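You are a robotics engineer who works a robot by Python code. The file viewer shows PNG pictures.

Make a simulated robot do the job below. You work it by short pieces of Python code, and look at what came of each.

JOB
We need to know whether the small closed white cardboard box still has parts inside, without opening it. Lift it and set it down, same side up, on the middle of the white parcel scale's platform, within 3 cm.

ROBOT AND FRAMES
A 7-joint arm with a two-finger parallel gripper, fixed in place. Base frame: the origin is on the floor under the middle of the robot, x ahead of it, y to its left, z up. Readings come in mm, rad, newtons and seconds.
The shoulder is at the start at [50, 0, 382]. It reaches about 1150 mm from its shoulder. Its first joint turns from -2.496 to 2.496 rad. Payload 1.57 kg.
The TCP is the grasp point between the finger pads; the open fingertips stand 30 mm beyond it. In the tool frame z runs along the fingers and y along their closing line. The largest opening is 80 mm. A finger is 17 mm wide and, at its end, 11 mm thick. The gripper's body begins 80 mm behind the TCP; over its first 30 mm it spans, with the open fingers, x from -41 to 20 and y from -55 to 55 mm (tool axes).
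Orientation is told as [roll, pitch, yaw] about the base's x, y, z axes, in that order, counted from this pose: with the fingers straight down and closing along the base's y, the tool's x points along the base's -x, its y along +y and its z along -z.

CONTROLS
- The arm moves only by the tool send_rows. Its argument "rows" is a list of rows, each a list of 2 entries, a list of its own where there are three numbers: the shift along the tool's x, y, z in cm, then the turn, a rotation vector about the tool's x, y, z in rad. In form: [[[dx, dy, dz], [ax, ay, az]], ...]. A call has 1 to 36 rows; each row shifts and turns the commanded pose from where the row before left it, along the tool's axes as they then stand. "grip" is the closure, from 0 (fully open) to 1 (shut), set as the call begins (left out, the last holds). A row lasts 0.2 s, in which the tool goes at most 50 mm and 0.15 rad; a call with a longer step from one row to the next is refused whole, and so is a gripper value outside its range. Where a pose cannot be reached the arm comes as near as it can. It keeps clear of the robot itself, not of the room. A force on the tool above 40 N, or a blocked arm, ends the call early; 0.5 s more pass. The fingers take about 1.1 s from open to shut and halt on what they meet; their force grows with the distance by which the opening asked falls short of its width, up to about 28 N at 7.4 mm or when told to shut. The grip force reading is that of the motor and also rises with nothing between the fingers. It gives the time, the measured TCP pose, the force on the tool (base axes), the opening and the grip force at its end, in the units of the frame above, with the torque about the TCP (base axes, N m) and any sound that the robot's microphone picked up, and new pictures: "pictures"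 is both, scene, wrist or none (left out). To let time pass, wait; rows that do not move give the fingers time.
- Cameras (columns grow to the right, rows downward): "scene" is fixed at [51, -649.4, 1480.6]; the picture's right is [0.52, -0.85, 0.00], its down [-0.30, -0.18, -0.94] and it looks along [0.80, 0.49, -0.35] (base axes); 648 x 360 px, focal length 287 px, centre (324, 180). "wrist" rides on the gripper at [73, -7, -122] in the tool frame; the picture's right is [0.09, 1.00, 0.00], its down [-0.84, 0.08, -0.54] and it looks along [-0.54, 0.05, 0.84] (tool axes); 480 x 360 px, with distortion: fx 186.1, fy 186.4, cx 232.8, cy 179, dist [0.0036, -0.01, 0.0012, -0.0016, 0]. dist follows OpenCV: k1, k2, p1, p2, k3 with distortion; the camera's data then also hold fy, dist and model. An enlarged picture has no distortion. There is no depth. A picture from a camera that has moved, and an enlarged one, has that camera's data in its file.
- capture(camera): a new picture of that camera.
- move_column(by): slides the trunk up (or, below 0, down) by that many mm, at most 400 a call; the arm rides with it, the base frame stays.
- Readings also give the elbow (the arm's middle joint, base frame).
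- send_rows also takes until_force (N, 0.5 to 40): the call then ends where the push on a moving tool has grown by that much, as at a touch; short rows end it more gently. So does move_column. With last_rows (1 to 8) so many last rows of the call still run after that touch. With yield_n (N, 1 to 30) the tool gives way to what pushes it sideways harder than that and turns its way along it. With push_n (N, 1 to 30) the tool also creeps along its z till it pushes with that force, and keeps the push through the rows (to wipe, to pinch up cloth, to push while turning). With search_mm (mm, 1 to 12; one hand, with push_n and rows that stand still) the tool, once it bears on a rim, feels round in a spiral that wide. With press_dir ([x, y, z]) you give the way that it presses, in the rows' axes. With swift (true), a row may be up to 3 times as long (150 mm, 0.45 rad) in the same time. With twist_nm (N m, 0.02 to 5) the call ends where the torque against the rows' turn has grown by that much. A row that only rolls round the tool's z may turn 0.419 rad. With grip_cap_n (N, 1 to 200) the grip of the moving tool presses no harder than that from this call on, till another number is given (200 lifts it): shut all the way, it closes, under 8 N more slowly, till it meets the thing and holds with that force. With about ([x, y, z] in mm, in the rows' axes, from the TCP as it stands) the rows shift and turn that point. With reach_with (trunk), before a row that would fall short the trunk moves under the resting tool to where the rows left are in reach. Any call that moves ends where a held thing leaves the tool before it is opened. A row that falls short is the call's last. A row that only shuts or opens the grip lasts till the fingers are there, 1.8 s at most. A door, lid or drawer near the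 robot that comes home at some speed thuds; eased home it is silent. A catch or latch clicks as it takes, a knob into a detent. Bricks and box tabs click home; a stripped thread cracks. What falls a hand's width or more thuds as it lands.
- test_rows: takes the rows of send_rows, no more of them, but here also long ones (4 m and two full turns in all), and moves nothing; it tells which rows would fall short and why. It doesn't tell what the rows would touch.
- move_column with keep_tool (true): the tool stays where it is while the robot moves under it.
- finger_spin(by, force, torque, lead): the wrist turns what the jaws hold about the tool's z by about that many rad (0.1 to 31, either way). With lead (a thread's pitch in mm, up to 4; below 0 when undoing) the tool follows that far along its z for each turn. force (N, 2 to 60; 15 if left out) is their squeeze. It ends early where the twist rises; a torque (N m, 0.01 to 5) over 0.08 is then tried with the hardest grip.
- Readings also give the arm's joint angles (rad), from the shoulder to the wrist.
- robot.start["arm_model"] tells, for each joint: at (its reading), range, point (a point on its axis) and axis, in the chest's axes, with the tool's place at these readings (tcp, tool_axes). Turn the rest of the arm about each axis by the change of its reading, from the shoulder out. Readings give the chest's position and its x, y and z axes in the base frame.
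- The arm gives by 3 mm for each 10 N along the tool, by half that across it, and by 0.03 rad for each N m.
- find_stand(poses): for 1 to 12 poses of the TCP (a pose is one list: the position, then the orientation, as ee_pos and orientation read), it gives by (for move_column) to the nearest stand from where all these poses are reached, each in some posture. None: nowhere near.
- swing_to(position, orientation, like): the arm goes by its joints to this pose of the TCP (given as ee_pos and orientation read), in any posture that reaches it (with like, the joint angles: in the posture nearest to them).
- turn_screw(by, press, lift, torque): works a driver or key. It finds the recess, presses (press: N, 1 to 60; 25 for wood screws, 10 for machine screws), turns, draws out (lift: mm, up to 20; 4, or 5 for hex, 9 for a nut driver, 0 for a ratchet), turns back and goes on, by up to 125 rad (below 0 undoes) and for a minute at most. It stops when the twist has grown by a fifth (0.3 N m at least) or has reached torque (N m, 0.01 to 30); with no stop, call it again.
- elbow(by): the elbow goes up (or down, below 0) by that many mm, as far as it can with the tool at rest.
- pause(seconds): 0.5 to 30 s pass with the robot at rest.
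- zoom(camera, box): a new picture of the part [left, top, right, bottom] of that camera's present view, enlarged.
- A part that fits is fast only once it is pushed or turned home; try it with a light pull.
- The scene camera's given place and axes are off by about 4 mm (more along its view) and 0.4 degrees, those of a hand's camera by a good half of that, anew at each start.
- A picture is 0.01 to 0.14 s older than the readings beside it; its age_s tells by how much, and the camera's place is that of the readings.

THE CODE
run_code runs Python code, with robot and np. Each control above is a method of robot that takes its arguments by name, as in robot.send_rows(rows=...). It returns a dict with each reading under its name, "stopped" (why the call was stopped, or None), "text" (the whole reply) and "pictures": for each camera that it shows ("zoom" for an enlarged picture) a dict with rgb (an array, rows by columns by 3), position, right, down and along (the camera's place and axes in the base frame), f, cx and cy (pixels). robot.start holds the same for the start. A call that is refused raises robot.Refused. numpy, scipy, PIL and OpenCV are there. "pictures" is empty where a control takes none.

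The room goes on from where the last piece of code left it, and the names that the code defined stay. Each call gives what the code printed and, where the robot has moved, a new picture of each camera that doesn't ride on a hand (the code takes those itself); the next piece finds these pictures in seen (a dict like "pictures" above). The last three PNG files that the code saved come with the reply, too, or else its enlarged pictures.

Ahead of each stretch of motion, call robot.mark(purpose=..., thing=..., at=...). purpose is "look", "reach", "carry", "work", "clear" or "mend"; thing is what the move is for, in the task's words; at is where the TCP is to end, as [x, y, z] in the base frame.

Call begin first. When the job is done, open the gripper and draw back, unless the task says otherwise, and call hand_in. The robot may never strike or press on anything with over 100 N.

Request:
begin()

```text
The code runs in /workdir/runs/start0.
clock: 0.0
ee_pos: [406.3, 329.8, 736.8]
orientation: [-0.001, 0.001, 0.0]
wrist_force: [0.2, 0.1, -0.9]
ft_torque: [-0.02, -0.01, -0.01]
opening: 80.0
grip_force: 0.0
joint angles: [-0.464, 0.117, -0.133, 0.182, 0.283, 0.679, 0.688]
elbow: [224.4, 177.9, 962.3]
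trunk travel left (down, up): [-102.0, 108.0]
chest position: [0.8, 2.1, 467.0]
chest axes: [[1.0, 0.0, -0.0009], [0.0, 1.0, -0.0024], [0.0009, 0.0024, 1.0]]
at 0 s; pictures: scene
```

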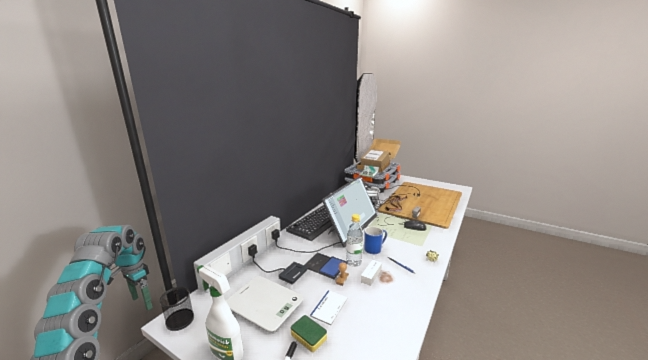

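```python
print(robot.start.keys())
print(robot.start['arm_model'])
from PIL import Image
r=robot.zoom(camera='scene',box=[200,200,440,360])
Image.fromarray(r['pictures']['zoom']['rgb']).save('a.png')
print({k:v for k,v in r['pictures']['zoom'].items() if k!='rgb'}, r['pictures']['zoom']['rgb'].shape)
r=robot.zoom(camera='scene',box=[320,240,428,300])
Image.fromarray(r['pictures']['zoom']['rgb']).save('b.png')
r=robot.capture(camera='wrist')
Image.fromarray(r['pictures']['wrist']['rgb']).save('c.png')
print({k:v for k,v in r['pictures']['wrist'].items() if k!='rgb'})
print(r['text'])
```

```text
dict_keys(['stopped', 'text', 'clock', 'ee_pos', 'orientation', 'wrist_force', 'ft_torque', 'opening', 'grip_force', 'joint angles', 'elbow', 'trunk travel left (down, up)', 'chest position', 'chest axes', 'pictures', 'arm_model'])
{'at': [-0.46461, 0.11624, -0.13352, 0.18221, 0.28239, 0.67841, 0.68731], 'range': [[-2.46091, 2.46091], [-0.41888, 0.64577], [-0.62832, 0.62832], [-0.29671, 0.64577], [-2.86234, 2.86234], [-0.68068, 0.68068], [-3.00197, 3.00197]], 'point': [[49.6, -0.9, -84.7], [71.7, 9.7, 141.9], [111.1, 39.9, 276.7], [222.7, 175.5, 497.2], [272.5, 216.2, 529.6], [405.5, 325.4, 487.1], [405.5, 325.7, 427.1]], 'axis': [[0.0009, 0.0024, -1.0], [-1.344, 2.6821, 0.0053], [1.681, 0.8437, -0.6799], [-2.05, 3.2903, -0.9855], [0.6908, 0.5654, 0.4507], [-1.903, 2.3192, 0.0073], [0.0008, 0.0038, -1.0]], 'slides': [False, False, False, False, False, False, False], 'tcp': [405.6, 326.3, 272.1], 'tool_axes': [[-1.0, 0.0002, -0.0008], [0.0002, 1.0, 0.0038], [0.0008, 0.0038, -1.0]]}
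{'position': array([  51. , -649.4, 1480.6]), 'right': array([ 0.5244, -0.8515,  0.    ]), 'down': array([-0.2988, -0.184 , -0.9364]), 'along': array([ 0.7973,  0.4911, -0.3509]), 'f': 646.6, 'cx': 333.0, 'cy': -45.0, 'age_s': 0.083} (360, 648, 3)
{'position': array([336. , 322.3, 857.5]), 'right': array([-0.0908,  0.9959, -0.    ]), 'down': array([0.837 , 0.0764, 0.5419]), 'along': array([ 0.5396,  0.0491, -0.8405]), 'f': 186.1, 'cx': 232.8, 'cy': 179.0, 'fy': 186.4, 'dist': array([ 0.0036, -0.01  ,  0.0012, -0.0016,  0.    ]), 'model': 'radial', 'age_s': 0.068}
taken
at 0 s; pictures: a.png, b.png, c.png
```

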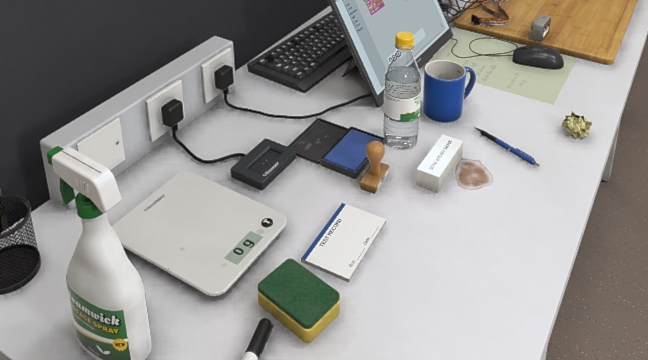

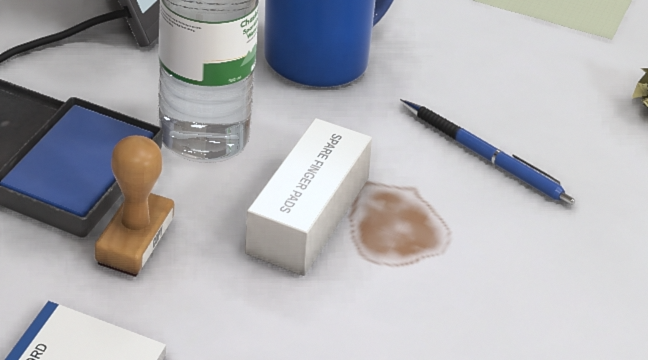

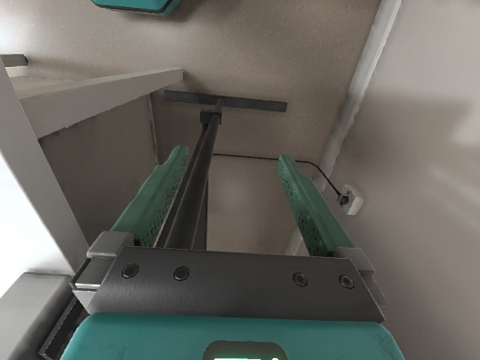

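```python
def Z(cam,box,name):
    r=robot.zoom(camera=cam,box=box); p=r['pictures']['zoom']
    Image.fromarray(p['rgb']).resize((p['rgb'].shape[1]*2,p['rgb'].shape[0]*2),Image.LANCZOS).save(name); return p
pA=Z('scene',[20,210,290,360],'a.png')
pB=Z('scene',[215,268,341,338],'b.png')
pC=Z('wrist',[0,0,480,360],'c.png')
for p in (pA,pB,pC): print({k:v for k,v in p.items() if k!='rgb'})
```

```text
{'position': array([  51. , -649.4, 1480.6]), 'right': array([ 0.5244, -0.8515,  0.    ]), 'down': array([-0.2988, -0.184 , -0.9364]), 'along': array([ 0.7973,  0.4911, -0.3509]), 'f': 689.7, 'cx': 729.6, 'cy': -72.0, 'age_s': 0.083}
{'position': array([  51. , -649.4, 1480.6]), 'right': array([ 0.5244, -0.8515,  0.    ]), 'down': array([-0.2988, -0.184 , -0.9364]), 'along': array([ 0.7973,  0.4911, -0.3509]), 'f': 1478.0, 'cx': 560.6, 'cy': -452.6, 'age_s': 0.083}
{'position': array([336. , 322.3, 857.5]), 'right': array([-0.0908,  0.9959, -0.    ]), 'down': array([0.837 , 0.0764, 0.5419]), 'along': array([ 0.5396,  0.0491, -0.8405]), 'f': 165.3, 'cx': 229.7, 'cy': 179.8, 'age_s': 0.068}
at 0 s; pictures: a.png, b.png, c.png
```

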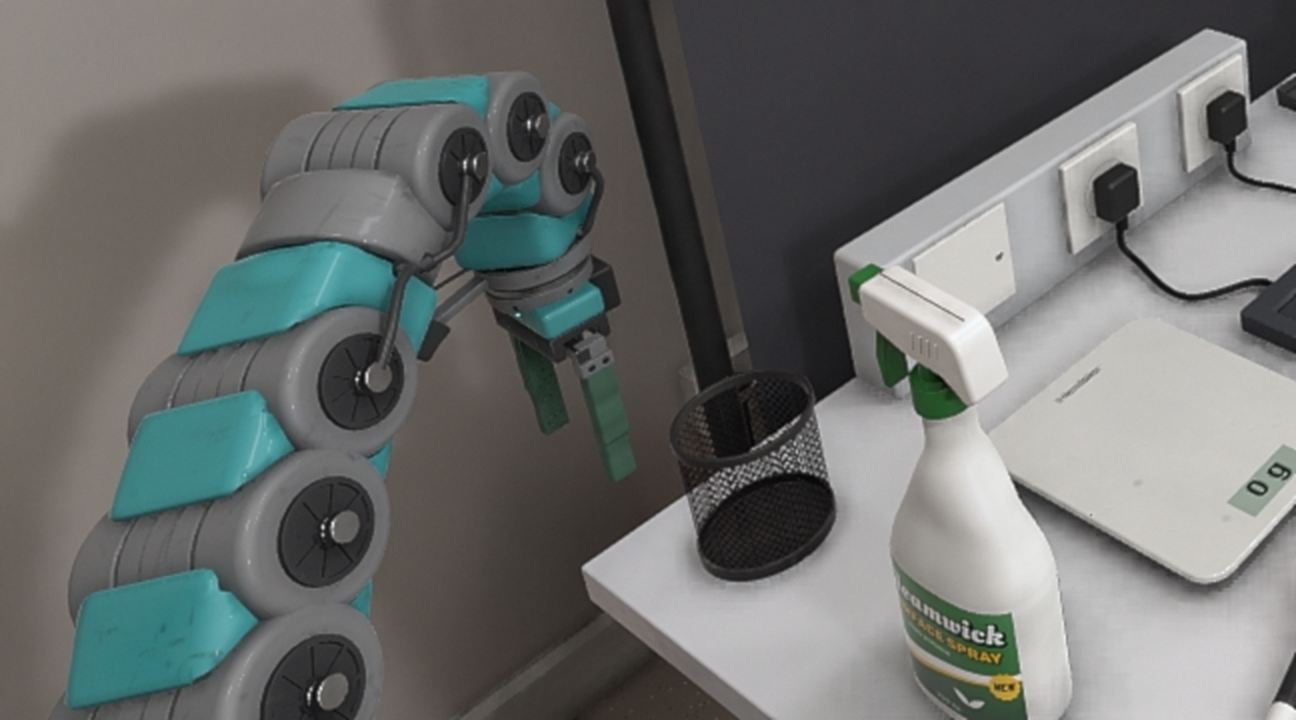

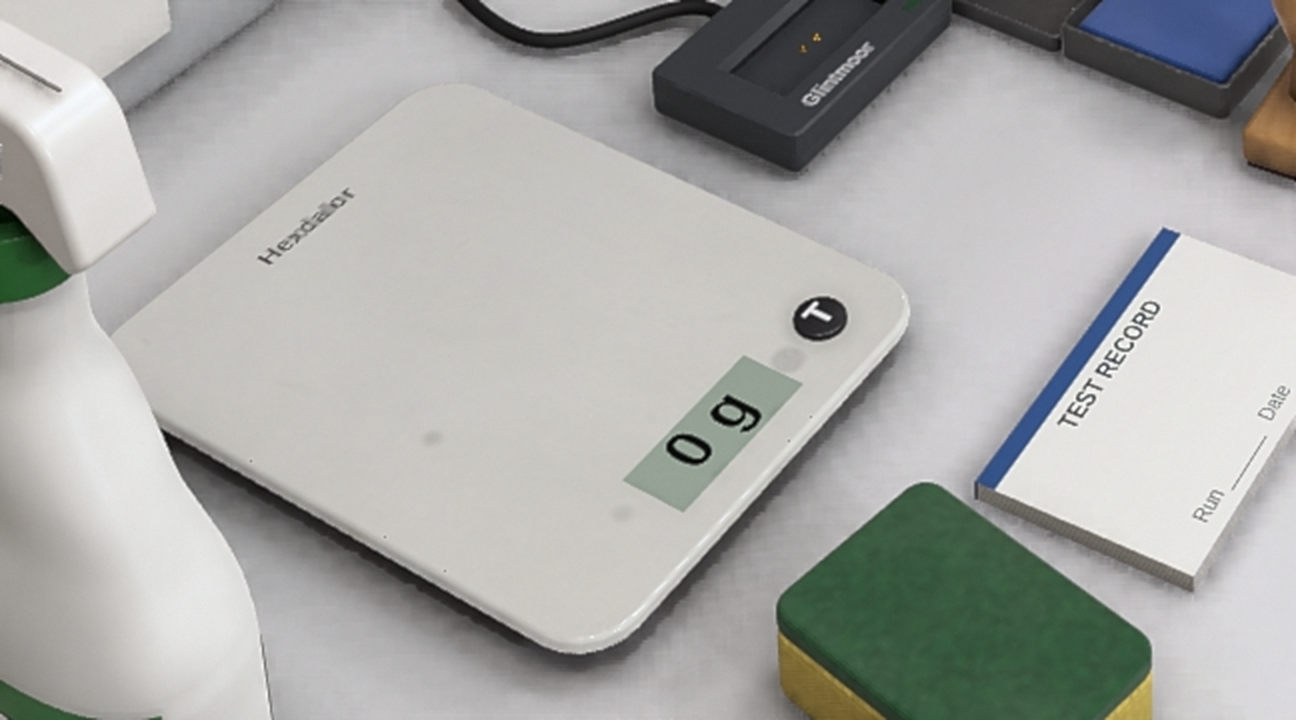

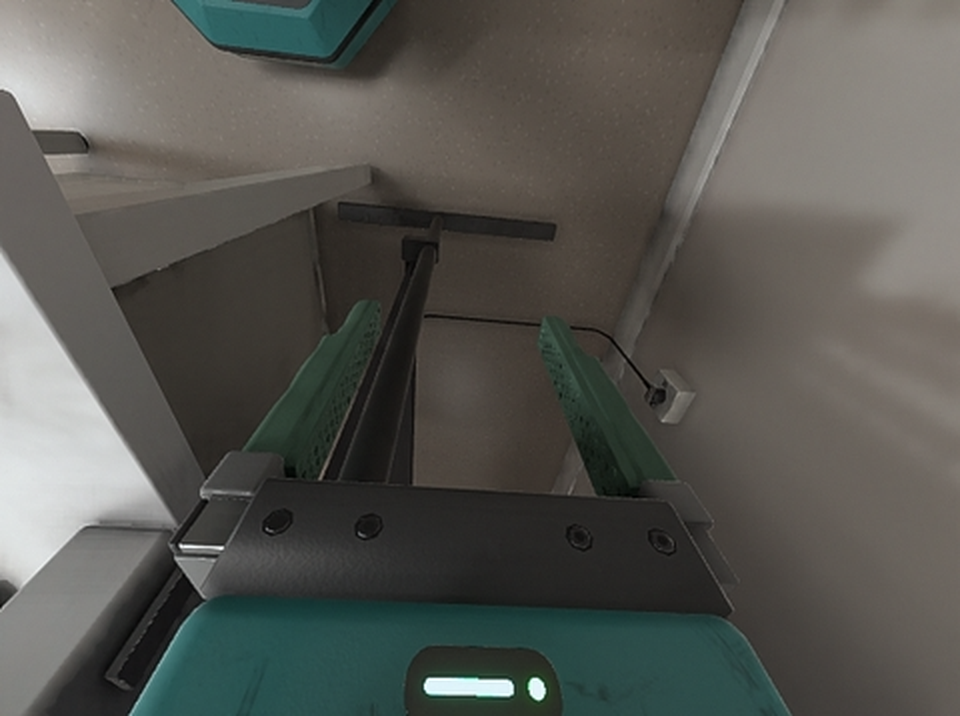

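```python
import cv2
def ray(p,u,v):
    if 'dist' in p and p.get('dist') is not None:
        K=np.array([[p['f'],0,p['cx']],[0,p.get('fy',p['f']),p['cy']],[0,0,1.]])
        x,y=cv2.undistortPoints(np.array([[[u,v]]],float),K,np.array(p['dist'])).ravel()
    else:
        x=(u-p['cx'])/p['f']; y=(v-p['cy'])/p['f']
    d=np.array(p['along'])+x*np.array(p['right'])+y*np.array(p['down'])
    return np.array(p['position'],float),d/np.linalg.norm(d)
def tri(*rs):
    A=np.zeros((3,3));b=np.zeros(3)
    for o,d in rs:
        M=np.eye(3)-np.outer(d,d);A+=M;b+=M@o
    X=np.linalg.solve(A,b)
    return X.round(1),[round(float(np.linalg.norm(np.cross(X-o,d))),1) for o,d in rs]
def onz(p,u,v,z):
    o,d=ray(p,u,v); return (o+d*(z-o[2])/d[2]).round(1)
def proj(p,X):
    q=np.array(X,float)-p['position']
    return np.array([p['cx']+p['f']*(q@p['right'])/(q@p['along']),p['cy']+p['f']*(q@p['down'])/(q@p['along'])])
print(tri(ray(pA,588/2,597/2),ray(pC,8/2,92/2)))
print(tri(ray(pA,856/2,376/2),ray(pC,172/2,528/2)))
S=robot.start['pictures']['scene']
for z in (680,700,720,750):
    print(z,'corner',onz(pA,583/2,568/2,z),onz(pA,856/2,376/2,z),'edge w',onz(pC,0,125,z),onz(pC,90,262,z),'far',onz(S,472,187,z),onz(S,418,359,z))
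print(proj(pA,[406.3,329.8-45,707])*2,proj(pA,[406.3,329.8+45,707])*2)
```

```text
(array([328.8, 177.9, 721.1]), [5.8, 5.8])
(array([526.8, 177.7, 750.8]), [3.4, 3.4])
680 corner [348.5 249.8 680. ] [568.9 253.8 680. ] edge w [403.6  85.6 680. ] [657.   87.7 680. ] far [2322.  -546.3  680. ] [ 721.8 -565.4  680. ]
700 corner [341.  227.4 700. ] [556.  231.2 700. ] edge w [395.9 112.3 700. ] [620.8 114.2 700. ] far [2265.3 -548.9  700. ] [ 705.1 -567.5  700. ]
720 corner [333.6 204.9 720. ] [543.  208.7 720. ] edge w [388.3 139.  720. ] [584.6 140.6 720. ] far [2208.5 -551.4  720. ] [ 688.3 -569.6  720. ]
750 corner [322.5 171.2 750. ] [523.6 174.8 750. ] edge w [376.9 179.  750. ] [530.4 180.2 750. ] far [2123.4 -555.3  750. ] [ 663.2 -572.8  750. ]
[630.14667384 463.47043313] [564.84877854 416.4897796 ]
at 0 s; pictures: none, as the robot has not moved
```

```python
pD=Z('scene',[344,254,398,290],'a.png')
pE=Z('scene',[310,170,454,300],'b.png')
print({k:v for k,v in pD.items() if k!='rgb'},pD['rgb'].shape,pE['rgb'].shape)
```

```text
{'position': array([  51. , -649.4, 1480.6]), 'right': array([ 0.5244, -0.8515,  0.    ]), 'down': array([-0.2988, -0.184 , -0.9364]), 'along': array([ 0.7973,  0.4911, -0.3509]), 'f': 2873.8, 'cx': -146.0, 'cy': -740.0, 'age_s': 0.083} (360, 648, 3) (360, 648, 3)
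at 0 s; pictures: a.png, b.png
```

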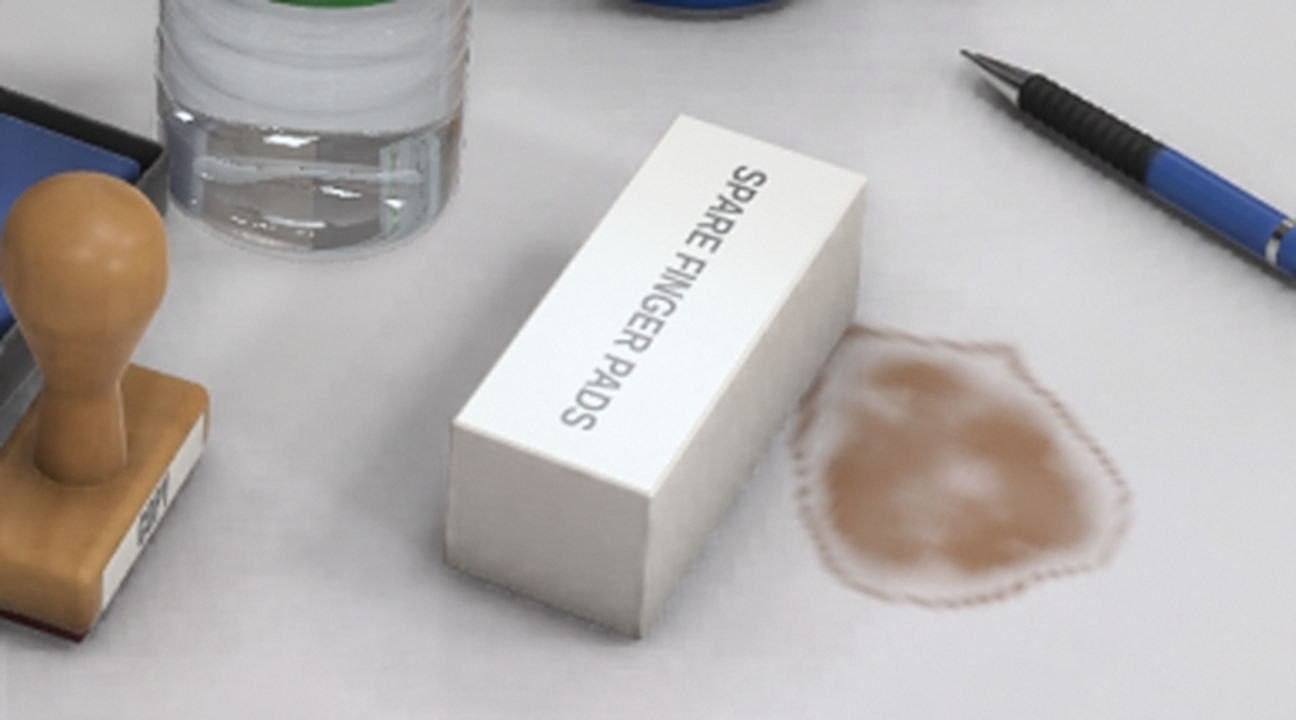

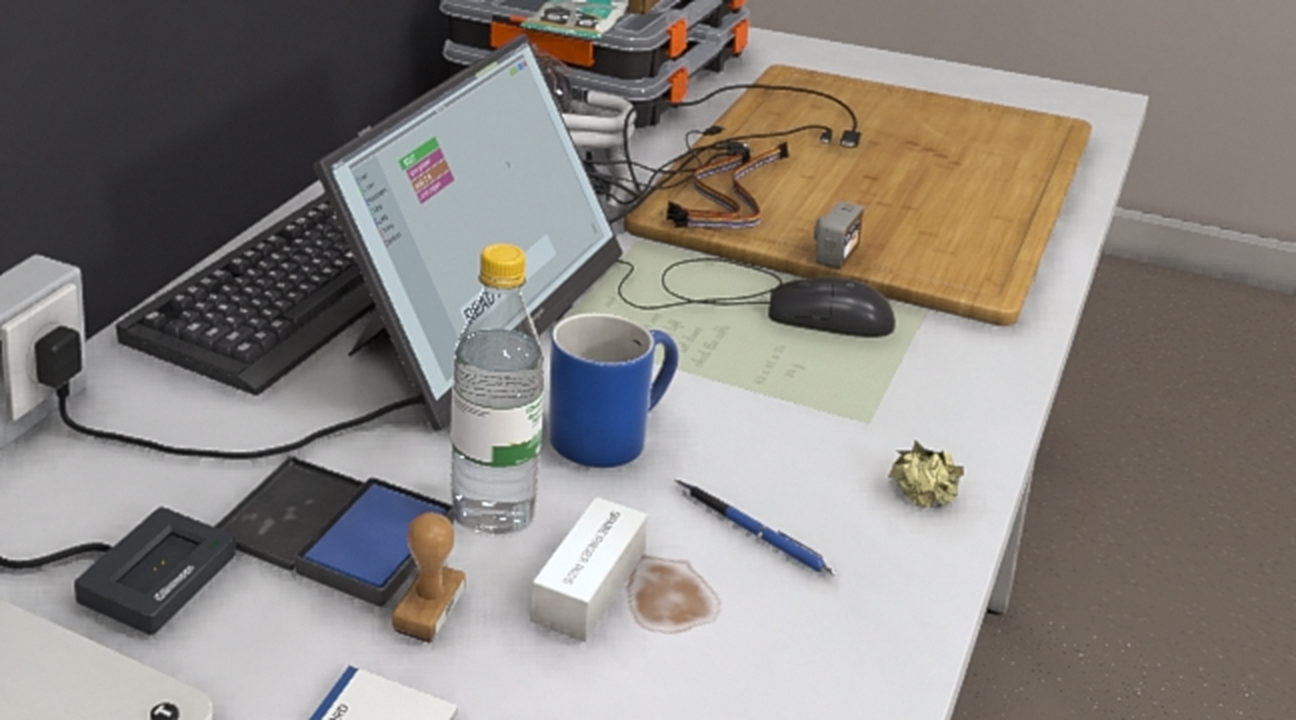

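```python
ZT=748
def height(p,base,u,v):
    o,d=ray(p,u,v); t=((base[:2]-o[:2])@d[:2])/(d[:2]@d[:2]); return (o+d*t).round(1)
bl=onz(pD,446/2,563/2,ZT); br=onz(pD,641/2,638/2,ZT); bf=onz(pD,856/2,317/2,ZT)
print(bl,br,bf,height(pD,bl,454/2,421/2),height(pD,br,650/2,495/2),height(pD,bf,867/2,177/2))
top=[onz(pD,u/2,v/2,ZT+39) for u,v in [(454,421),(650,495),(867,177),(683,114)]]
print(top,np.mean(top,0),[np.linalg.norm(top[i]-top[i-1]) for i in range(4)])
d=(top[2]-top[1])+(top[3]-top[0]);print('yaw',np.arctan2(d[1],d[0]))
bot=onz(pE,494/2,510/2,ZT);print('bottle',bot,height(pE,bot,503/2,253/2))
mug=onz(pE,598/2,440/2,ZT);print('mug',mug,height(pE,mug,603/2,338/2))
st=onz(pE,429/2,615/2,ZT);print('stamp',st,height(pE,st,431/2,520/2))
print('monitor',onz(pE,438/2,430/2,ZT),onz(pE,622/2,255/2,ZT))
sp=onz(S,227,355,ZT);print('spray',sp,height(S,sp,212,272))
cup=onz(pA,766/2,527/2,ZT);print('cup',cup,height(pA,cup,743/2,416/2))
s0=onz(pA,880/2,412/2,ZT);print('strip',s0,height(pA,onz(pA,856/2,376/2,ZT),836/2,250/2))
sc=[onz(pB,u/2,v/2,ZT+20) for u,v in [(447,68),(930,288),(590,668),(48,375)]]
print('scale',sc,np.mean(sc,0),[np.linalg.norm(sc[i]-sc[i-1]) for i in range(4)])
```

```text
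[ 863.6 -310.4  748. ] [ 864.  -349.3  748. ] [ 971.3 -349.5  748. ] [ 863.6 -310.5  780.3] [ 863.9 -349.1  780. ] [ 971.3 -349.4  781.2]
[array([ 855.8, -313.7,  787. ]), array([ 855.9, -352.1,  787. ]), array([ 963.6, -351.8,  787. ]), array([ 963.6, -313.6,  787. ])] [ 909.725 -332.8    787.   ] [np.float64(107.80004638217933), np.float64(38.400130208112614), np.float64(107.70041782648761), np.float64(38.19999999999999)]
yaw 0.0018561463602287554
bottle [ 959.8 -235.8  748. ] [ 959.1 -234.3  962.1]
mug [1084.8 -266.7  748. ] [1084.2 -265.1  840.9]
stamp [ 832.9 -249.   748. ] [ 832.7 -248.6  825.1]
monitor [1030.2 -151.5  748. ] [1391.7 -164.3  748. ]
spray [ 399.7 -119.3  748. ] [ 397.1 -117.6 1027.7]
cup [403.9 104.2 748. ] [405.1 103.6 839.4]
strip [510.3 129.6 748. ] [527.2 175.8 860.8]
scale [array([677.3,  25.9, 768. ]), array([ 679.4, -188. ,  768. ]), array([ 507.5, -191.1,  768. ]), array([500.8,  29.4, 768. ])] [591.25 -80.95 768.  ] [np.float64(176.5346991387245), np.float64(213.91030830700984), np.float64(171.92795002558483), np.float64(220.60176789862768)]
at 0 s; pictures: none, as the robot has not moved
```

```python
from scipy.spatial.transform import Rotation as Rot
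def Rx(a): c,s=np.cos(a),np.sin(a); return np.array([[1,0,0],[0,c,-s],[0,s,c]])
def Ry(a): c,s=np.cos(a),np.sin(a); return np.array([[c,0,s],[0,1,0],[-s,0,c]])
def Rz(a): c,s=np.cos(a),np.sin(a); return np.array([[c,-s,0],[s,c,0],[0,0,1]])
R0=np.diag([-1.,1,-1])
def ori2R(o): return Rot.from_euler('xyz',o).as_matrix()@R0
def R2ori(R): return Rot.from_matrix(R@R0.T).as_euler('xyz')
OFF7=0
def fk(q,cz):
    p=np.array([50.4,1.4,cz]);R=Rz(-q[0]);P=[p.copy()];Rs=[]
    def adv(L):
        nonlocal p
        p=p+R[:,2]*L;P.append(p.copy());Rs.append(R.copy())
    for i in range(3): R=R@Ry(q[1]);adv(72)
    for i in range(2): R=R@Rx(q[2]);adv(72)
    for i in range(4): R=R@Ry(q[3]);adv(72)
    R=R@Rz(q[4]);adv(63)
    for L in (72,72,60): R=R@Ry(q[5]);adv(L)
    R=R@Rz(q[6]+OFF7);adv(155)
    return np.array(P),R,Rs
q0=np.array(robot.start['arm_model']['at'])
P,R,Rs=fk(q0,467)
print((P-[0.8,2.1,467]).round(1));print(R.round(3),R2ori(R))
for pitch in (0,-0.4,-0.6,-0.8,-0.9,-1.0,-1.1,-1.2):
    for x in (890,917):
        r=robot.find_stand(poses=[[x,-330,775,0,pitch,0]]);print(pitch,x,r['text'])
print(robot.find_stand(poses=[[591,-81,800,0,0,0]])['text'])
r=robot.test_rows(rows=[[[0,0,-30],[0,0,0]],[[-20,-40,0],[0,0,0]]]);print(r)
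```

```text
[[ 49.6  -0.7   0. ]
 [ 57.1   3.   71.5]
 [ 71.9  10.5 141.6]
 [ 93.9  21.5 209.2]
 [111.4  41.  276.3]
 [124.1  68.6 341.6]
 [147.5 101.3 401.3]
 [181.  137.9 453.5]
 [223.3 177.2 496.5]
 [273.  218.  528.8]
 [316.6 253.7 557.1]
 [371.  298.4 541.8]
 [405.9 327.1 485.8]
 [405.9 327.2 425.8]
 [405.9 327.4 270.8]]
[[-1.     0.    -0.   ]
 [ 0.     1.     0.001]
 [ 0.     0.001 -1.   ]] [ 1.34494772e-03  6.94292309e-05 -8.84367613e-05]
0 890 by: None
0 917 by: None
-0.4 890 by: None
-0.4 917 by: None
-0.6 890 by: None
-0.6 917 by: None
-0.8 890 by: None
-0.8 917 by: None
-0.9 890 by: None
-0.9 917 by: None
-1.0 890 by: 100.0
-1.0 917 by: None
-1.1 890 by: 100.0
-1.1 917 by: 100.0
-1.2 890 by: 100.0
-1.2 917 by: 100.0
by: 100.0
{'stopped': None, 'text': 'would fall short: row 1, 2 (row 1: joint 6 at its end (1 is at the shoulder); short by 291.0 mm and 0.0 rad; no clear posture reaches the last pose from here; with reach_with the robot looks for a place from which the rows are in reach)', 'would fall short': 'row 1, 2 (row 1: joint 6 at its end (1 is at the shoulder); short by 291.0 mm and 0.0 rad; no clear posture reaches the last pose from here; with reach_with the robot looks for a place from which the rows are in reach)', 'pictures': {}}
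at 0 s; pictures: scene
```

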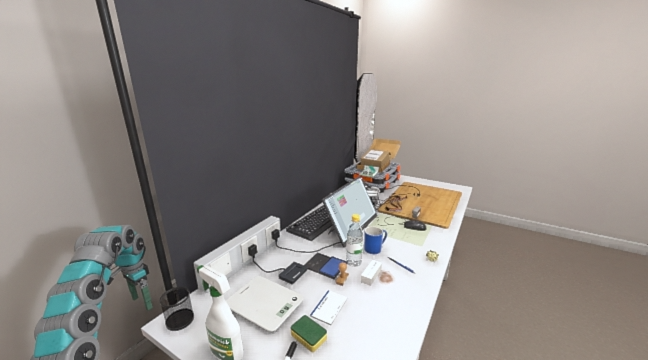

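```python
from PIL import ImageDraw
pF=robot.zoom(camera='scene',box=[20,220,164,360])['pictures']['zoom']
pG=robot.zoom(camera='scene',box=[70,220,214,312])['pictures']['zoom']
def overlay(p,q,cz,name,k=2,hw=45,rad=35):
    im=Image.fromarray(p['rgb']).resize((p['rgb'].shape[1]*k,p['rgb'].shape[0]*k),Image.LANCZOS);dr=ImageDraw.Draw(im)
    P,R,Rs=fk(q,cz)
    dr.line([tuple(proj(p,X)*k) for X in P],fill='red')
    for i in (0,1,2,3,4,5,6,7,8,10,11,12):
        ax=Rs[i][:,0] if i in(3,4) else Rs[i][:,1]
        a=Rs[i][:,2];b=np.cross(ax,a)
        for s in(-1,1):
            dr.line([tuple(proj(p,P[i]+s*hw*ax+rad*(a*np.cos(t)+b*np.sin(t)))*k) for t in np.linspace(0,6.283,30)],fill='yellow')
    im.save(name)
overlay(pF,q0,467,'a.png');overlay(pG,q0,467,'b.png')
pH=Z('scene',[170,255,360,360],'c.png')
print('pole foot',onz(pC,437/2,220/2,15), 'base',onz(pC,345/2,66/2,0),onz(pC,215/2,55/2,0))
```

```text
pole foot [487.5 282.4  15. ] base [224.2  86.6   0. ] [ 230.7 -162.5    0. ]
at 0 s; pictures: a.png, b.png, c.png
```

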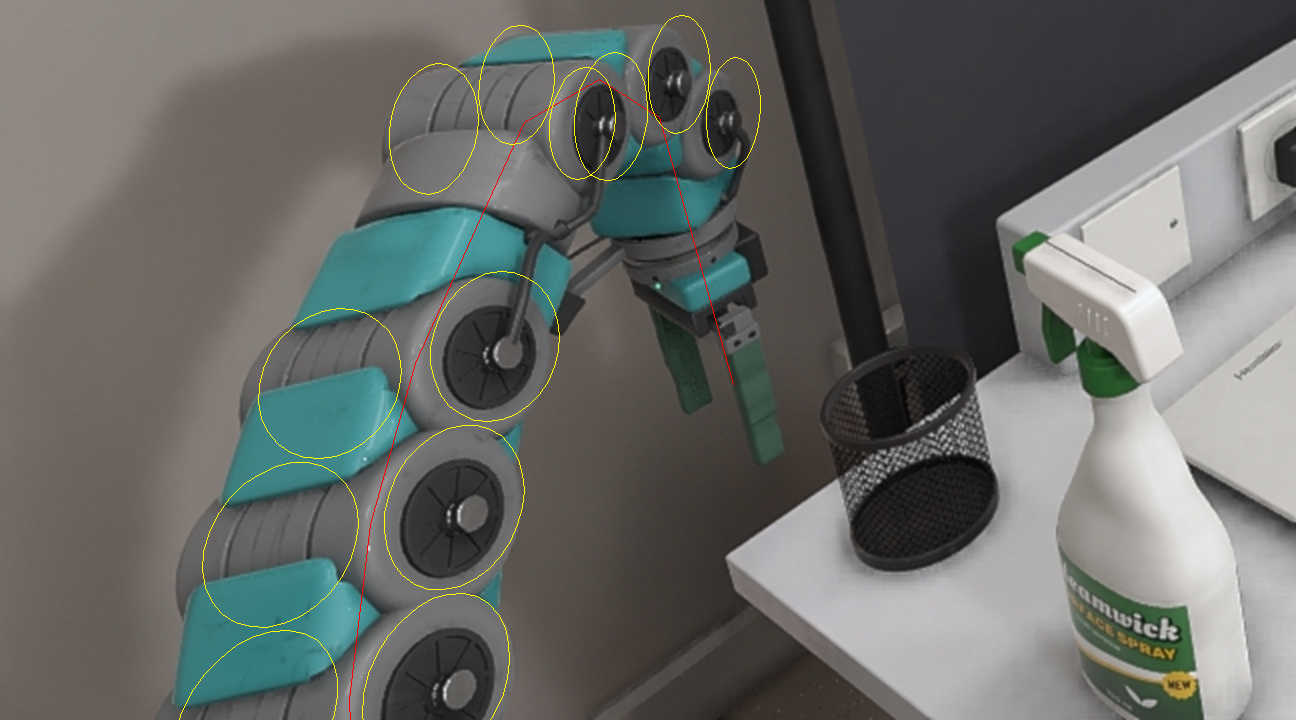

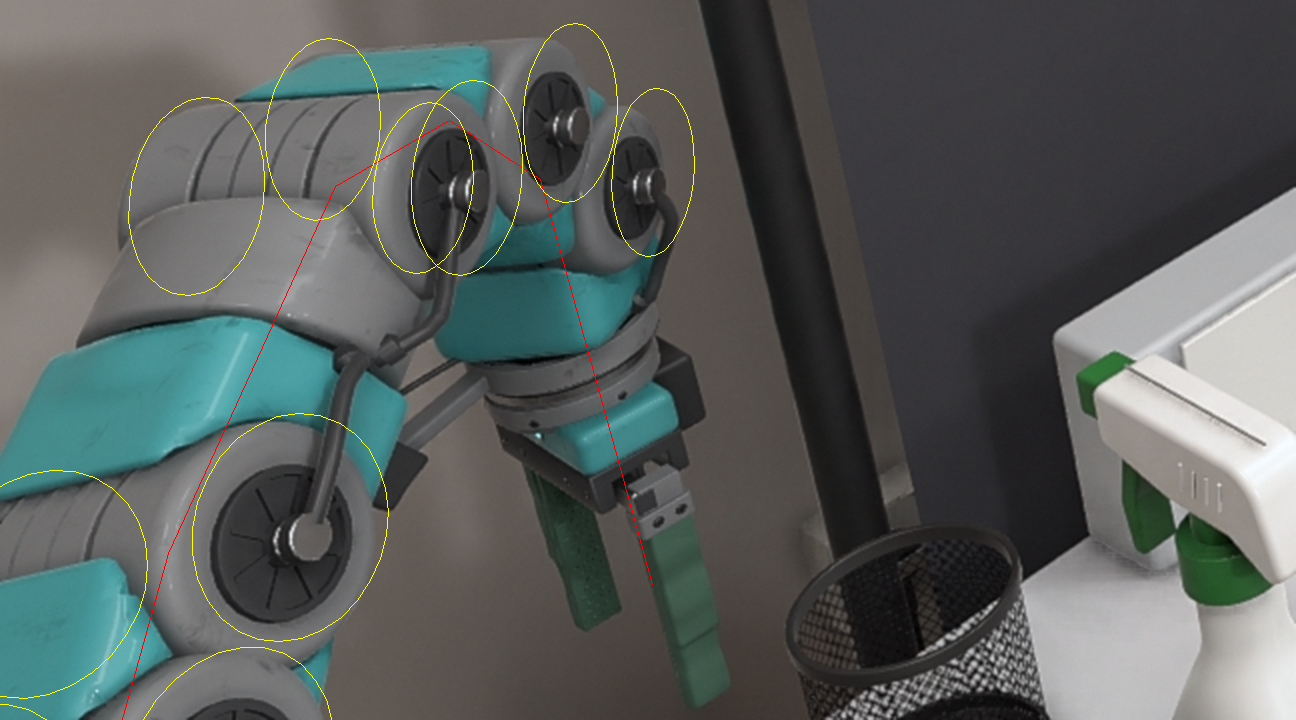

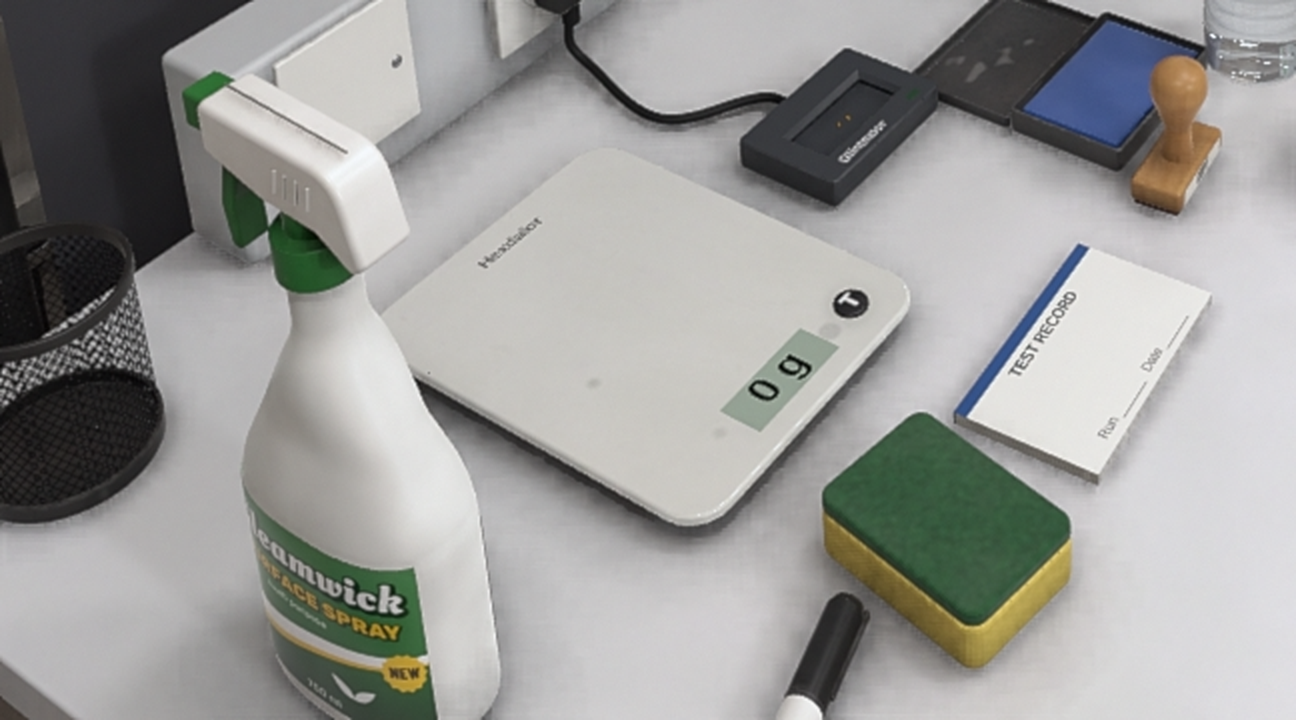

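```python
print('pole',tri(ray(pA,670/2,200/2),(np.array([487.5,282.4,0]),np.array([0,0,1.]))))
print('spray base',[onz(pH,u/2,v/2,ZT) for u,v in [(272,665),(330,718),(498,690)]])
print('spray head',[onz(pH,u/2,v/2,1025) for u,v in [(185,88),(215,72),(350,170),(378,148)]])
print('sponge',[onz(pH,u/2,v/2,ZT+30) for u,v in [(820,497),(918,408),(1075,522),(975,628)]])
print('strip end',onz(pE,85/2,370/2,ZT),'charger',[onz(pH,u/2,v/2,ZT+20) for u,v in [(741,140),(847,48),(938,85),(836,182)]])
from scipy.optimize import minimize, least_squares
LIM=np.array(robot.start['arm_model']['range'])
def sdbox(X,lo,hi,r=0):
    lo=np.array(lo,float)+r;hi=np.array(hi,float)-r
    d=np.maximum(lo-X,X-hi);return np.linalg.norm(np.maximum(d,0),axis=1)+np.minimum(d.max(1),0)-r
def sdcyl(X,c,r,top):
    d=np.stack([np.linalg.norm(X[:,:2]-c,axis=1)-r,np.maximum(X[:,2]-top,740-X[:,2])],1)
    return np.linalg.norm(np.maximum(d,0),axis=1)+np.minimum(d.max(1),0)
nb=np.cross(S['right'],S['along']+180/287*S['down']);nb/=np.linalg.norm(nb);nb*=np.sign(nb[2])
OBS={'table':lambda X:sdbox(X,[322,-575,715],[2125,180,750]),
'spray':lambda X:sdbox(X,[365,-180,700],[435,-58,1035],15),
'cup':lambda X:sdcyl(X,[404,104],48,842),
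'strip':lambda X:sdbox(X,[508,125,740],[1010,180,865]),
'back':lambda X:sdbox(X,[465,260,0],[2200,305,2300]),
'bottle':lambda X:sdcyl(X,[960,-236],34,965),
'mug':lambda X:sdcyl(X,[1085,-267],45,845),
'stamp':lambda X:sdbox(X,[800,-266,740],[866,-232,828]),
'sponge':lambda X:sdbox(X,[530,-345,740],[610,-240,783]),
'scale':lambda X:sdbox(X,[500,-192,740],[680,30,770]),
'monitor':lambda X:sdbox(X,[1020,-170,740],[1400,-40,980]),
'unknown':lambda X:np.maximum(sdbox(X,[322,-575,715],[2125,180,1100]),(X-S['position'])@nb)}
ts=np.linspace(0,2*np.pi,12,endpoint=False)
def disc(hw,rad): return np.array([[rad*np.cos(t),y,rad*np.sin(t)] for t in ts for y in(-hw,0,hw)]+[[0,hw+12,0],[0,-hw-12,0]]+[[x,y,36] for x in(-rad-2,0,rad+2) for y in(-hw,0,hw)])
Dbig=disc(56,38);Dm=disc(48,37);Ds=disc(44,36)
HAND=np.array([[47*np.cos(t),47*np.sin(t),z] for t in ts for z in(-175,-155,-135)]+[[x,y,z] for x in(-43,22) for y in(-56,0,56) for z in(-80,-110)]+[[-55,y,z] for y in(-28,28) for z in(-110,-140)]+[[x,y,z] for x in(60,90) for y in(-27,13) for z in(-115,-145)])
def fingers(op=80): return np.array([[x,s*(op/2+t),z] for x in(-8.5,8.5) for s in(-1,1) for t in(0,13) for z in(-70,-35,0,30)])
def cloud(q,cz):
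    P,R,Rs=fk(q,cz);C=[]
    for i in (0,1,2,3,4,5,6,7,8,10,11,12):
        D=Dbig if i<5 else Dm if i<9 else Ds
        if i in(3,4): D=D[:,[1,0,2]]
        C.append(P[i]+D@Rs[i].T)
    C.append(P[9]+np.array([[54*np.cos(t),54*np.sin(t),z] for t in ts for z in(0,25)])@Rs[9].T)
    return np.vstack(C),P[-1]+HAND@R.T,P,R
def clear(q,cz,keys=None,fing=True):
    A,H,P,R=cloud(q,cz)
    if fing: H=np.vstack([H,P[-1]+fingers()@R.T])
    return {k:(round(OBS[k](A).min()),round(OBS[k](H).min())) for k in (keys or OBS)}
def Rgrasp(down,yaw): # camera on top
    z=np.array([np.cos(down)*np.cos(yaw),np.cos(down)*np.sin(yaw),-np.sin(down)]);y=np.array([np.sin(yaw),-np.cos(yaw),0]);return np.stack([np.cross(y,z),y,z],1)
def perr(q,cz,p,R):
    P,Rq,_=fk(q,cz);return np.r_[P[-1]-p,200*Rot.from_matrix(Rq@R.T).as_rotvec()]
def family(p,R,cz,n=60,seed=0):
    rng=np.random.default_rng(seed);out=[]
    for i in range(n):
        q=LIM[:,0]+(LIM[:,1]-LIM[:,0])*rng.random(7);q[0]=rng.uniform(-1,2)
        s=least_squares(perr,q,bounds=(LIM[:,0],LIM[:,1]),args=(cz,p,R),max_nfev=60)
        if s.cost<0.05: out.append(s.x)
    return sorted(out,key=lambda q:q[0])
import time;t=time.time()
for dn in (15,20,25):
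    print('down',dn)
    for q in family(np.array([890,-330,775.]),Rgrasp(np.radians(dn),0),572,40):
        c=clear(q,572,['table','spray','sponge','unknown'],False)
        if c['table'][0]>-10: print(q.round(2),c)
print(time.time()-t)
```

```text
0), 'spray': (-29, 305), 'sponge': (11, 99), 'unknown': (-20, 145)}
[ 0.82  0.31 -0.2   0.17 -1.68 -0.18 -1.32] {'table': (21, 0), 'spray': (-28, 305), 'sponge': (11, 99), 'unknown': (-20, 145)}
[ 0.82  0.31 -0.2   0.17 -1.68 -0.18 -1.32] {'table': (21, 0), 'spray': (-28, 305), 'sponge': (11, 99), 'unknown': (-20, 145)}
[ 0.88  0.32 -0.24  0.16 -1.68 -0.18 -1.28] {'table': (20, 0), 'spray': (-25, 305), 'sponge': (10, 99), 'unknown': (-18, 145)}
[ 1.12  0.34 -0.38  0.09 -1.86 -0.17 -0.96] {'table': (15, 0), 'spray': (-10, 305), 'sponge': (3, 99), 'unknown': (-39, 145)}
[ 1.16  0.36 -0.41  0.07 -1.97 -0.17 -0.84] {'table': (9, 0), 'spray': (-2, 305), 'sponge': (1, 99), 'unknown': (-44, 145)}
[ 1.19  0.37 -0.42  0.05 -2.04 -0.18 -0.77] {'table': (2, 0), 'spray': (3, 305), 'sponge': (0, 99), 'unknown': (-44, 145)}
[ 1.21  0.37 -0.43  0.04 -2.11 -0.18 -0.71] {'table': (-5, 0), 'spray': (7, 305), 'sponge': (-1, 99), 'unknown': (-46, 145)}
down 20
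[-2.2  -0.34  0.27 -0.11 -2.05  0.2   2.26] {'table': (31, 11), 'spray': (-22, 307), 'sponge': (26, 100), 'unknown': (-22, 155)}
[-0.11  0.37  0.41  0.02  0.58  0.3   2.19] {'table': (-6, 11), 'spray': (-32, 307), 'sponge': (15, 100), 'unknown': (-27, 155)}
[-0.05  0.35  0.37  0.06  0.58  0.28  2.15] {'table': (3, 11), 'spray': (-33, 307), 'sponge': (22, 100), 'unknown': (-22, 155)}
[0.   0.34 0.34 0.08 0.6  0.26 2.13] {'table': (8, 11), 'spray': (-34, 307), 'sponge': (24, 100), 'unknown': (-21, 155)}
[0.01 0.34 0.34 0.08 0.6  0.26 2.13] {'table': (8, 11), 'spray': (-34, 307), 'sponge': (24, 100), 'unknown': (-21, 155)}
[0.05 0.34 0.31 0.1  0.63 0.25 2.11] {'table': (11, 11), 'spray': (-33, 307), 'sponge': (26, 100), 'unknown': (-21, 155)}
[0.07 0.33 0.3  0.1  0.64 0.24 2.1 ] {'table': (12, 11), 'spray': (-34, 307), 'sponge': (26, 100), 'unknown': (-21, 155)}
[0.12 0.33 0.27 0.12 0.66 0.24 2.09] {'table': (16, 11), 'spray': (-34, 307), 'sponge': (26, 100), 'unknown': (-21, 155)}
[0.12 0.33 0.27 0.12 0.67 0.23 2.09] {'table': (16, 11), 'spray': (-34, 307), 'sponge': (27, 100), 'unknown': (-21, 155)}
[0.17 0.33 0.24 0.13 0.71 0.23 2.08] {'table': (19, 11), 'spray': (-34, 307), 'sponge': (27, 100), 'unknown': (-22, 155)}
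[0.18 0.33 0.24 0.13 0.71 0.23 2.08] {'table': (20, 11), 'spray': (-34, 307), 'sponge': (27, 100), 'unknown': (-22, 155)}
[0.26 0.32 0.18 0.14 0.77 0.22 2.06] {'table': (24, 11), 'spray': (-32, 307), 'sponge': (28, 100), 'unknown': (-18, 155)}
[0.36 0.32 0.11 0.16 0.87 0.21 2.04] {'table': (30, 11), 'spray': (-31, 307), 'sponge': (29, 100), 'unknown': (-14, 155)}
[ 0.37  0.32  0.11  0.16 -2.27 -0.21 -1.1 ] {'table': (31, 11), 'spray': (-31, 307), 'sponge': (29, 100), 'unknown': (-14, 155)}
[ 0.45  0.32  0.05  0.16 -2.2  -0.2  -1.11] {'table': (33, 11), 'spray': (-30, 307), 'sponge': (29, 100), 'unknown': (-15, 155)}
[0.48 0.32 0.03 0.16 0.96 0.2  2.03] {'table': (33, 11), 'spray': (-31, 307), 'sponge': (29, 100), 'unknown': (-15, 155)}
[0.51 0.32 0.01 0.16 0.99 0.2  2.04] {'table': (33, 11), 'spray': (-32, 307), 'sponge': (29, 100), 'unknown': (-16, 155)}
[ 0.56  0.32 -0.02  0.16 -2.12 -0.2  -1.1 ] {'table': (33, 11), 'spray': (-31, 307), 'sponge': (29, 100), 'unknown': (-15, 155)}
[ 0.57  0.32 -0.03  0.16  1.03  0.2   2.04] {'table': (33, 11), 'spray': (-31, 307), 'sponge': (29, 100), 'unknown': (-15, 155)}
[ 0.59  0.32 -0.04  0.16 -2.1  -0.2  -1.09] {'table': (33, 11), 'spray': (-32, 307), 'sponge': (29, 100), 'unknown': (-14, 155)}
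[ 0.61  0.32 -0.06  0.16  1.05  0.2   2.05] {'table': (33, 11), 'spray': (-32, 307), 'sponge': (29, 100), 'unknown': (-14, 155)}
[ 0.67  0.32 -0.1   0.16 -2.06 -0.2  -1.07] {'table': (33, 11), 'spray': (-34, 307), 'sponge': (29, 100), 'unknown': (-15, 155)}
[ 0.73  0.32 -0.14  0.15 -2.04 -0.2  -1.05] {'table': (33, 11), 'spray': (-34, 307), 'sponge': (28, 100), 'unknown': (-18, 155)}
[ 0.89  0.33 -0.24  0.12 -2.03 -0.2  -0.93] {'table': (32, 11), 'spray': (-27, 307), 'sponge': (26, 100), 'unknown': (-23, 155)}
[ 1.11  0.37 -0.37  0.03 -2.27 -0.22 -0.6 ] {'table': (6, 11), 'spray': (0, 307), 'sponge': (17, 100), 'unknown': (-47, 155)}
[ 1.14  0.39 -0.39  0.01 -2.34 -0.23 -0.53] {'table': (-4, 11), 'spray': (6, 307), 'sponge': (12, 100), 'unknown': (-55, 155)}
down 25
[-2.2  -0.36  0.27 -0.05 -2.35  0.25  2.55] {'table': (16, 20), 'spray': (-12, 311), 'sponge': (38, 104), 'unknown': (-34, 165)}
[-2.15 -0.38  0.3  -0.02  0.74 -0.26 -0.52] {'table': (5, 20), 'spray': (-5, 311), 'sponge': (32, 104), 'unknown': (-40, 165)}
[0.01 0.37 0.32 0.02 0.49 0.32 2.31] {'table': (-2, 20), 'spray': (-33, 311), 'sponge': (28, 104), 'unknown': (-25, 165)}
[0.04 0.37 0.3  0.04 0.5  0.31 2.3 ] {'table': (1, 20), 'spray': (-34, 311), 'sponge': (33, 104), 'unknown': (-24, 165)}
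[0.08 0.36 0.28 0.06 0.51 0.3  2.29] {'table': (4, 20), 'spray': (-35, 311), 'sponge': (36, 104), 'unknown': (-24, 165)}
[0.09 0.36 0.27 0.06 0.51 0.29 2.29] {'table': (5, 20), 'spray': (-34, 311), 'sponge': (38, 104), 'unknown': (-24, 165)}
[0.1  0.35 0.27 0.06 0.51 0.29 2.29] {'table': (6, 20), 'spray': (-34, 311), 'sponge': (38, 104), 'unknown': (-24, 165)}
[0.14 0.35 0.25 0.07 0.53 0.28 2.28] {'table': (8, 20), 'spray': (-33, 311), 'sponge': (41, 104), 'unknown': (-21, 165)}
[0.14 0.35 0.25 0.08 0.53 0.28 2.28] {'table': (9, 20), 'spray': (-33, 311), 'sponge': (41, 104), 'unknown': (-21, 165)}
[0.19 0.34 0.21 0.09 0.55 0.27 2.28] {'table': (12, 20), 'spray': (-33, 311), 'sponge': (45, 104), 'unknown': (-19, 165)}
[0.25 0.34 0.18 0.1  0.59 0.26 2.27] {'table': (16, 20), 'spray': (-34, 311), 'sponge': (46, 104), 'unknown': (-20, 165)}
[0.35 0.34 0.12 0.12 0.65 0.25 2.27] {'table': (22, 20), 'spray': (-32, 311), 'sponge': (47, 104), 'unknown': (-22, 165)}
[0.4  0.33 0.08 0.12 0.68 0.25 2.27] {'table': (26, 20), 'spray': (-34, 311), 'sponge': (47, 104), 'unknown': (-22, 165)}
[0.41 0.33 0.08 0.12 0.68 0.25 2.27] {'table': (27, 20), 'spray': (-34, 311), 'sponge': (48, 104), 'unknown': (-22, 165)}
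[0.46 0.33 0.04 0.12 0.72 0.24 2.28] {'table': (30, 20), 'spray': (-34, 311), 'sponge': (48, 104), 'unknown': (-20, 165)}
[ 0.46  0.33  0.04  0.12 -2.42 -0.24 -0.86] {'table': (31, 20), 'spray': (-34, 311), 'sponge': (48, 104), 'unknown': (-20, 165)}
[0.49 0.33 0.02 0.12 0.73 0.24 2.28] {'table': (33, 20), 'spray': (-35, 311), 'sponge': (48, 104), 'unknown': (-19, 165)}
[ 0.51  0.33  0.01  0.12 -2.4  -0.24 -0.86] {'table': (34, 20), 'spray': (-35, 311), 'sponge': (48, 104), 'unknown': (-18, 165)}
[0.52 0.33 0.   0.12 0.75 0.24 2.29] {'table': (35, 20), 'spray': (-35, 311), 'sponge': (48, 104), 'unknown': (-17, 165)}
[ 0.52  0.33 -0.    0.12  0.76  0.24  2.29] {'table': (35, 20), 'spray': (-35, 311), 'sponge': (48, 104), 'unknown': (-17, 165)}
[ 0.54  0.33 -0.01  0.12  0.76  0.24  2.29] {'table': (35, 20), 'spray': (-34, 311), 'sponge': (48, 104), 'unknown': (-17, 165)}
[ 0.55  0.33 -0.02  0.12 -2.37 -0.24 -0.85] {'table': (35, 20), 'spray': (-34, 311), 'sponge': (48, 104), 'unknown': (-17, 165)}
[ 0.57  0.33 -0.03  0.12  0.78  0.24  2.3 ] {'table': (35, 20), 'spray': (-34, 311), 'sponge': (48, 104), 'unknown': (-17, 165)}
[ 0.66  0.34 -0.09  0.12 -2.32 -0.24 -0.81] {'table': (36, 20), 'spray': (-32, 311), 'sponge': (48, 104), 'unknown': (-22, 165)}
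[ 0.68  0.34 -0.11  0.11 -2.32 -0.24 -0.8 ] {'table': (35, 20), 'spray': (-31, 311), 'sponge': (47, 104), 'unknown': (-21, 165)}
[ 0.8   0.34 -0.18  0.09 -2.3  -0.24 -0.73] {'table': (25, 20), 'spray': (-26, 311), 'sponge': (46, 104), 'unknown': (-26, 165)}
[ 0.9   0.36 -0.24  0.07 -2.32 -0.25 -0.64] {'table': (17, 20), 'spray': (-17, 311), 'sponge': (41, 104), 'unknown': (-34, 165)}
[ 0.94  0.36 -0.26  0.05 -2.35 -0.25 -0.6 ] {'table': (16, 20), 'spray': (-13, 311), 'sponge': (38, 104), 'unknown': (-34, 165)}
[ 0.95  0.36 -0.27  0.05 -2.36 -0.25 -0.59] {'table': (16, 20), 'spray': (-12, 311), 'sponge': (38, 104), 'unknown': (-34, 165)}
[ 1.01  0.39 -0.31  0.01 -2.43 -0.27 -0.49] {'table': (-2, 20), 'spray': (-2, 311), 'sponge': (29, 104), 'unknown': (-44, 165)}
6.0054662227630615
at 0 s; pictures: none, as the robot has not moved
```

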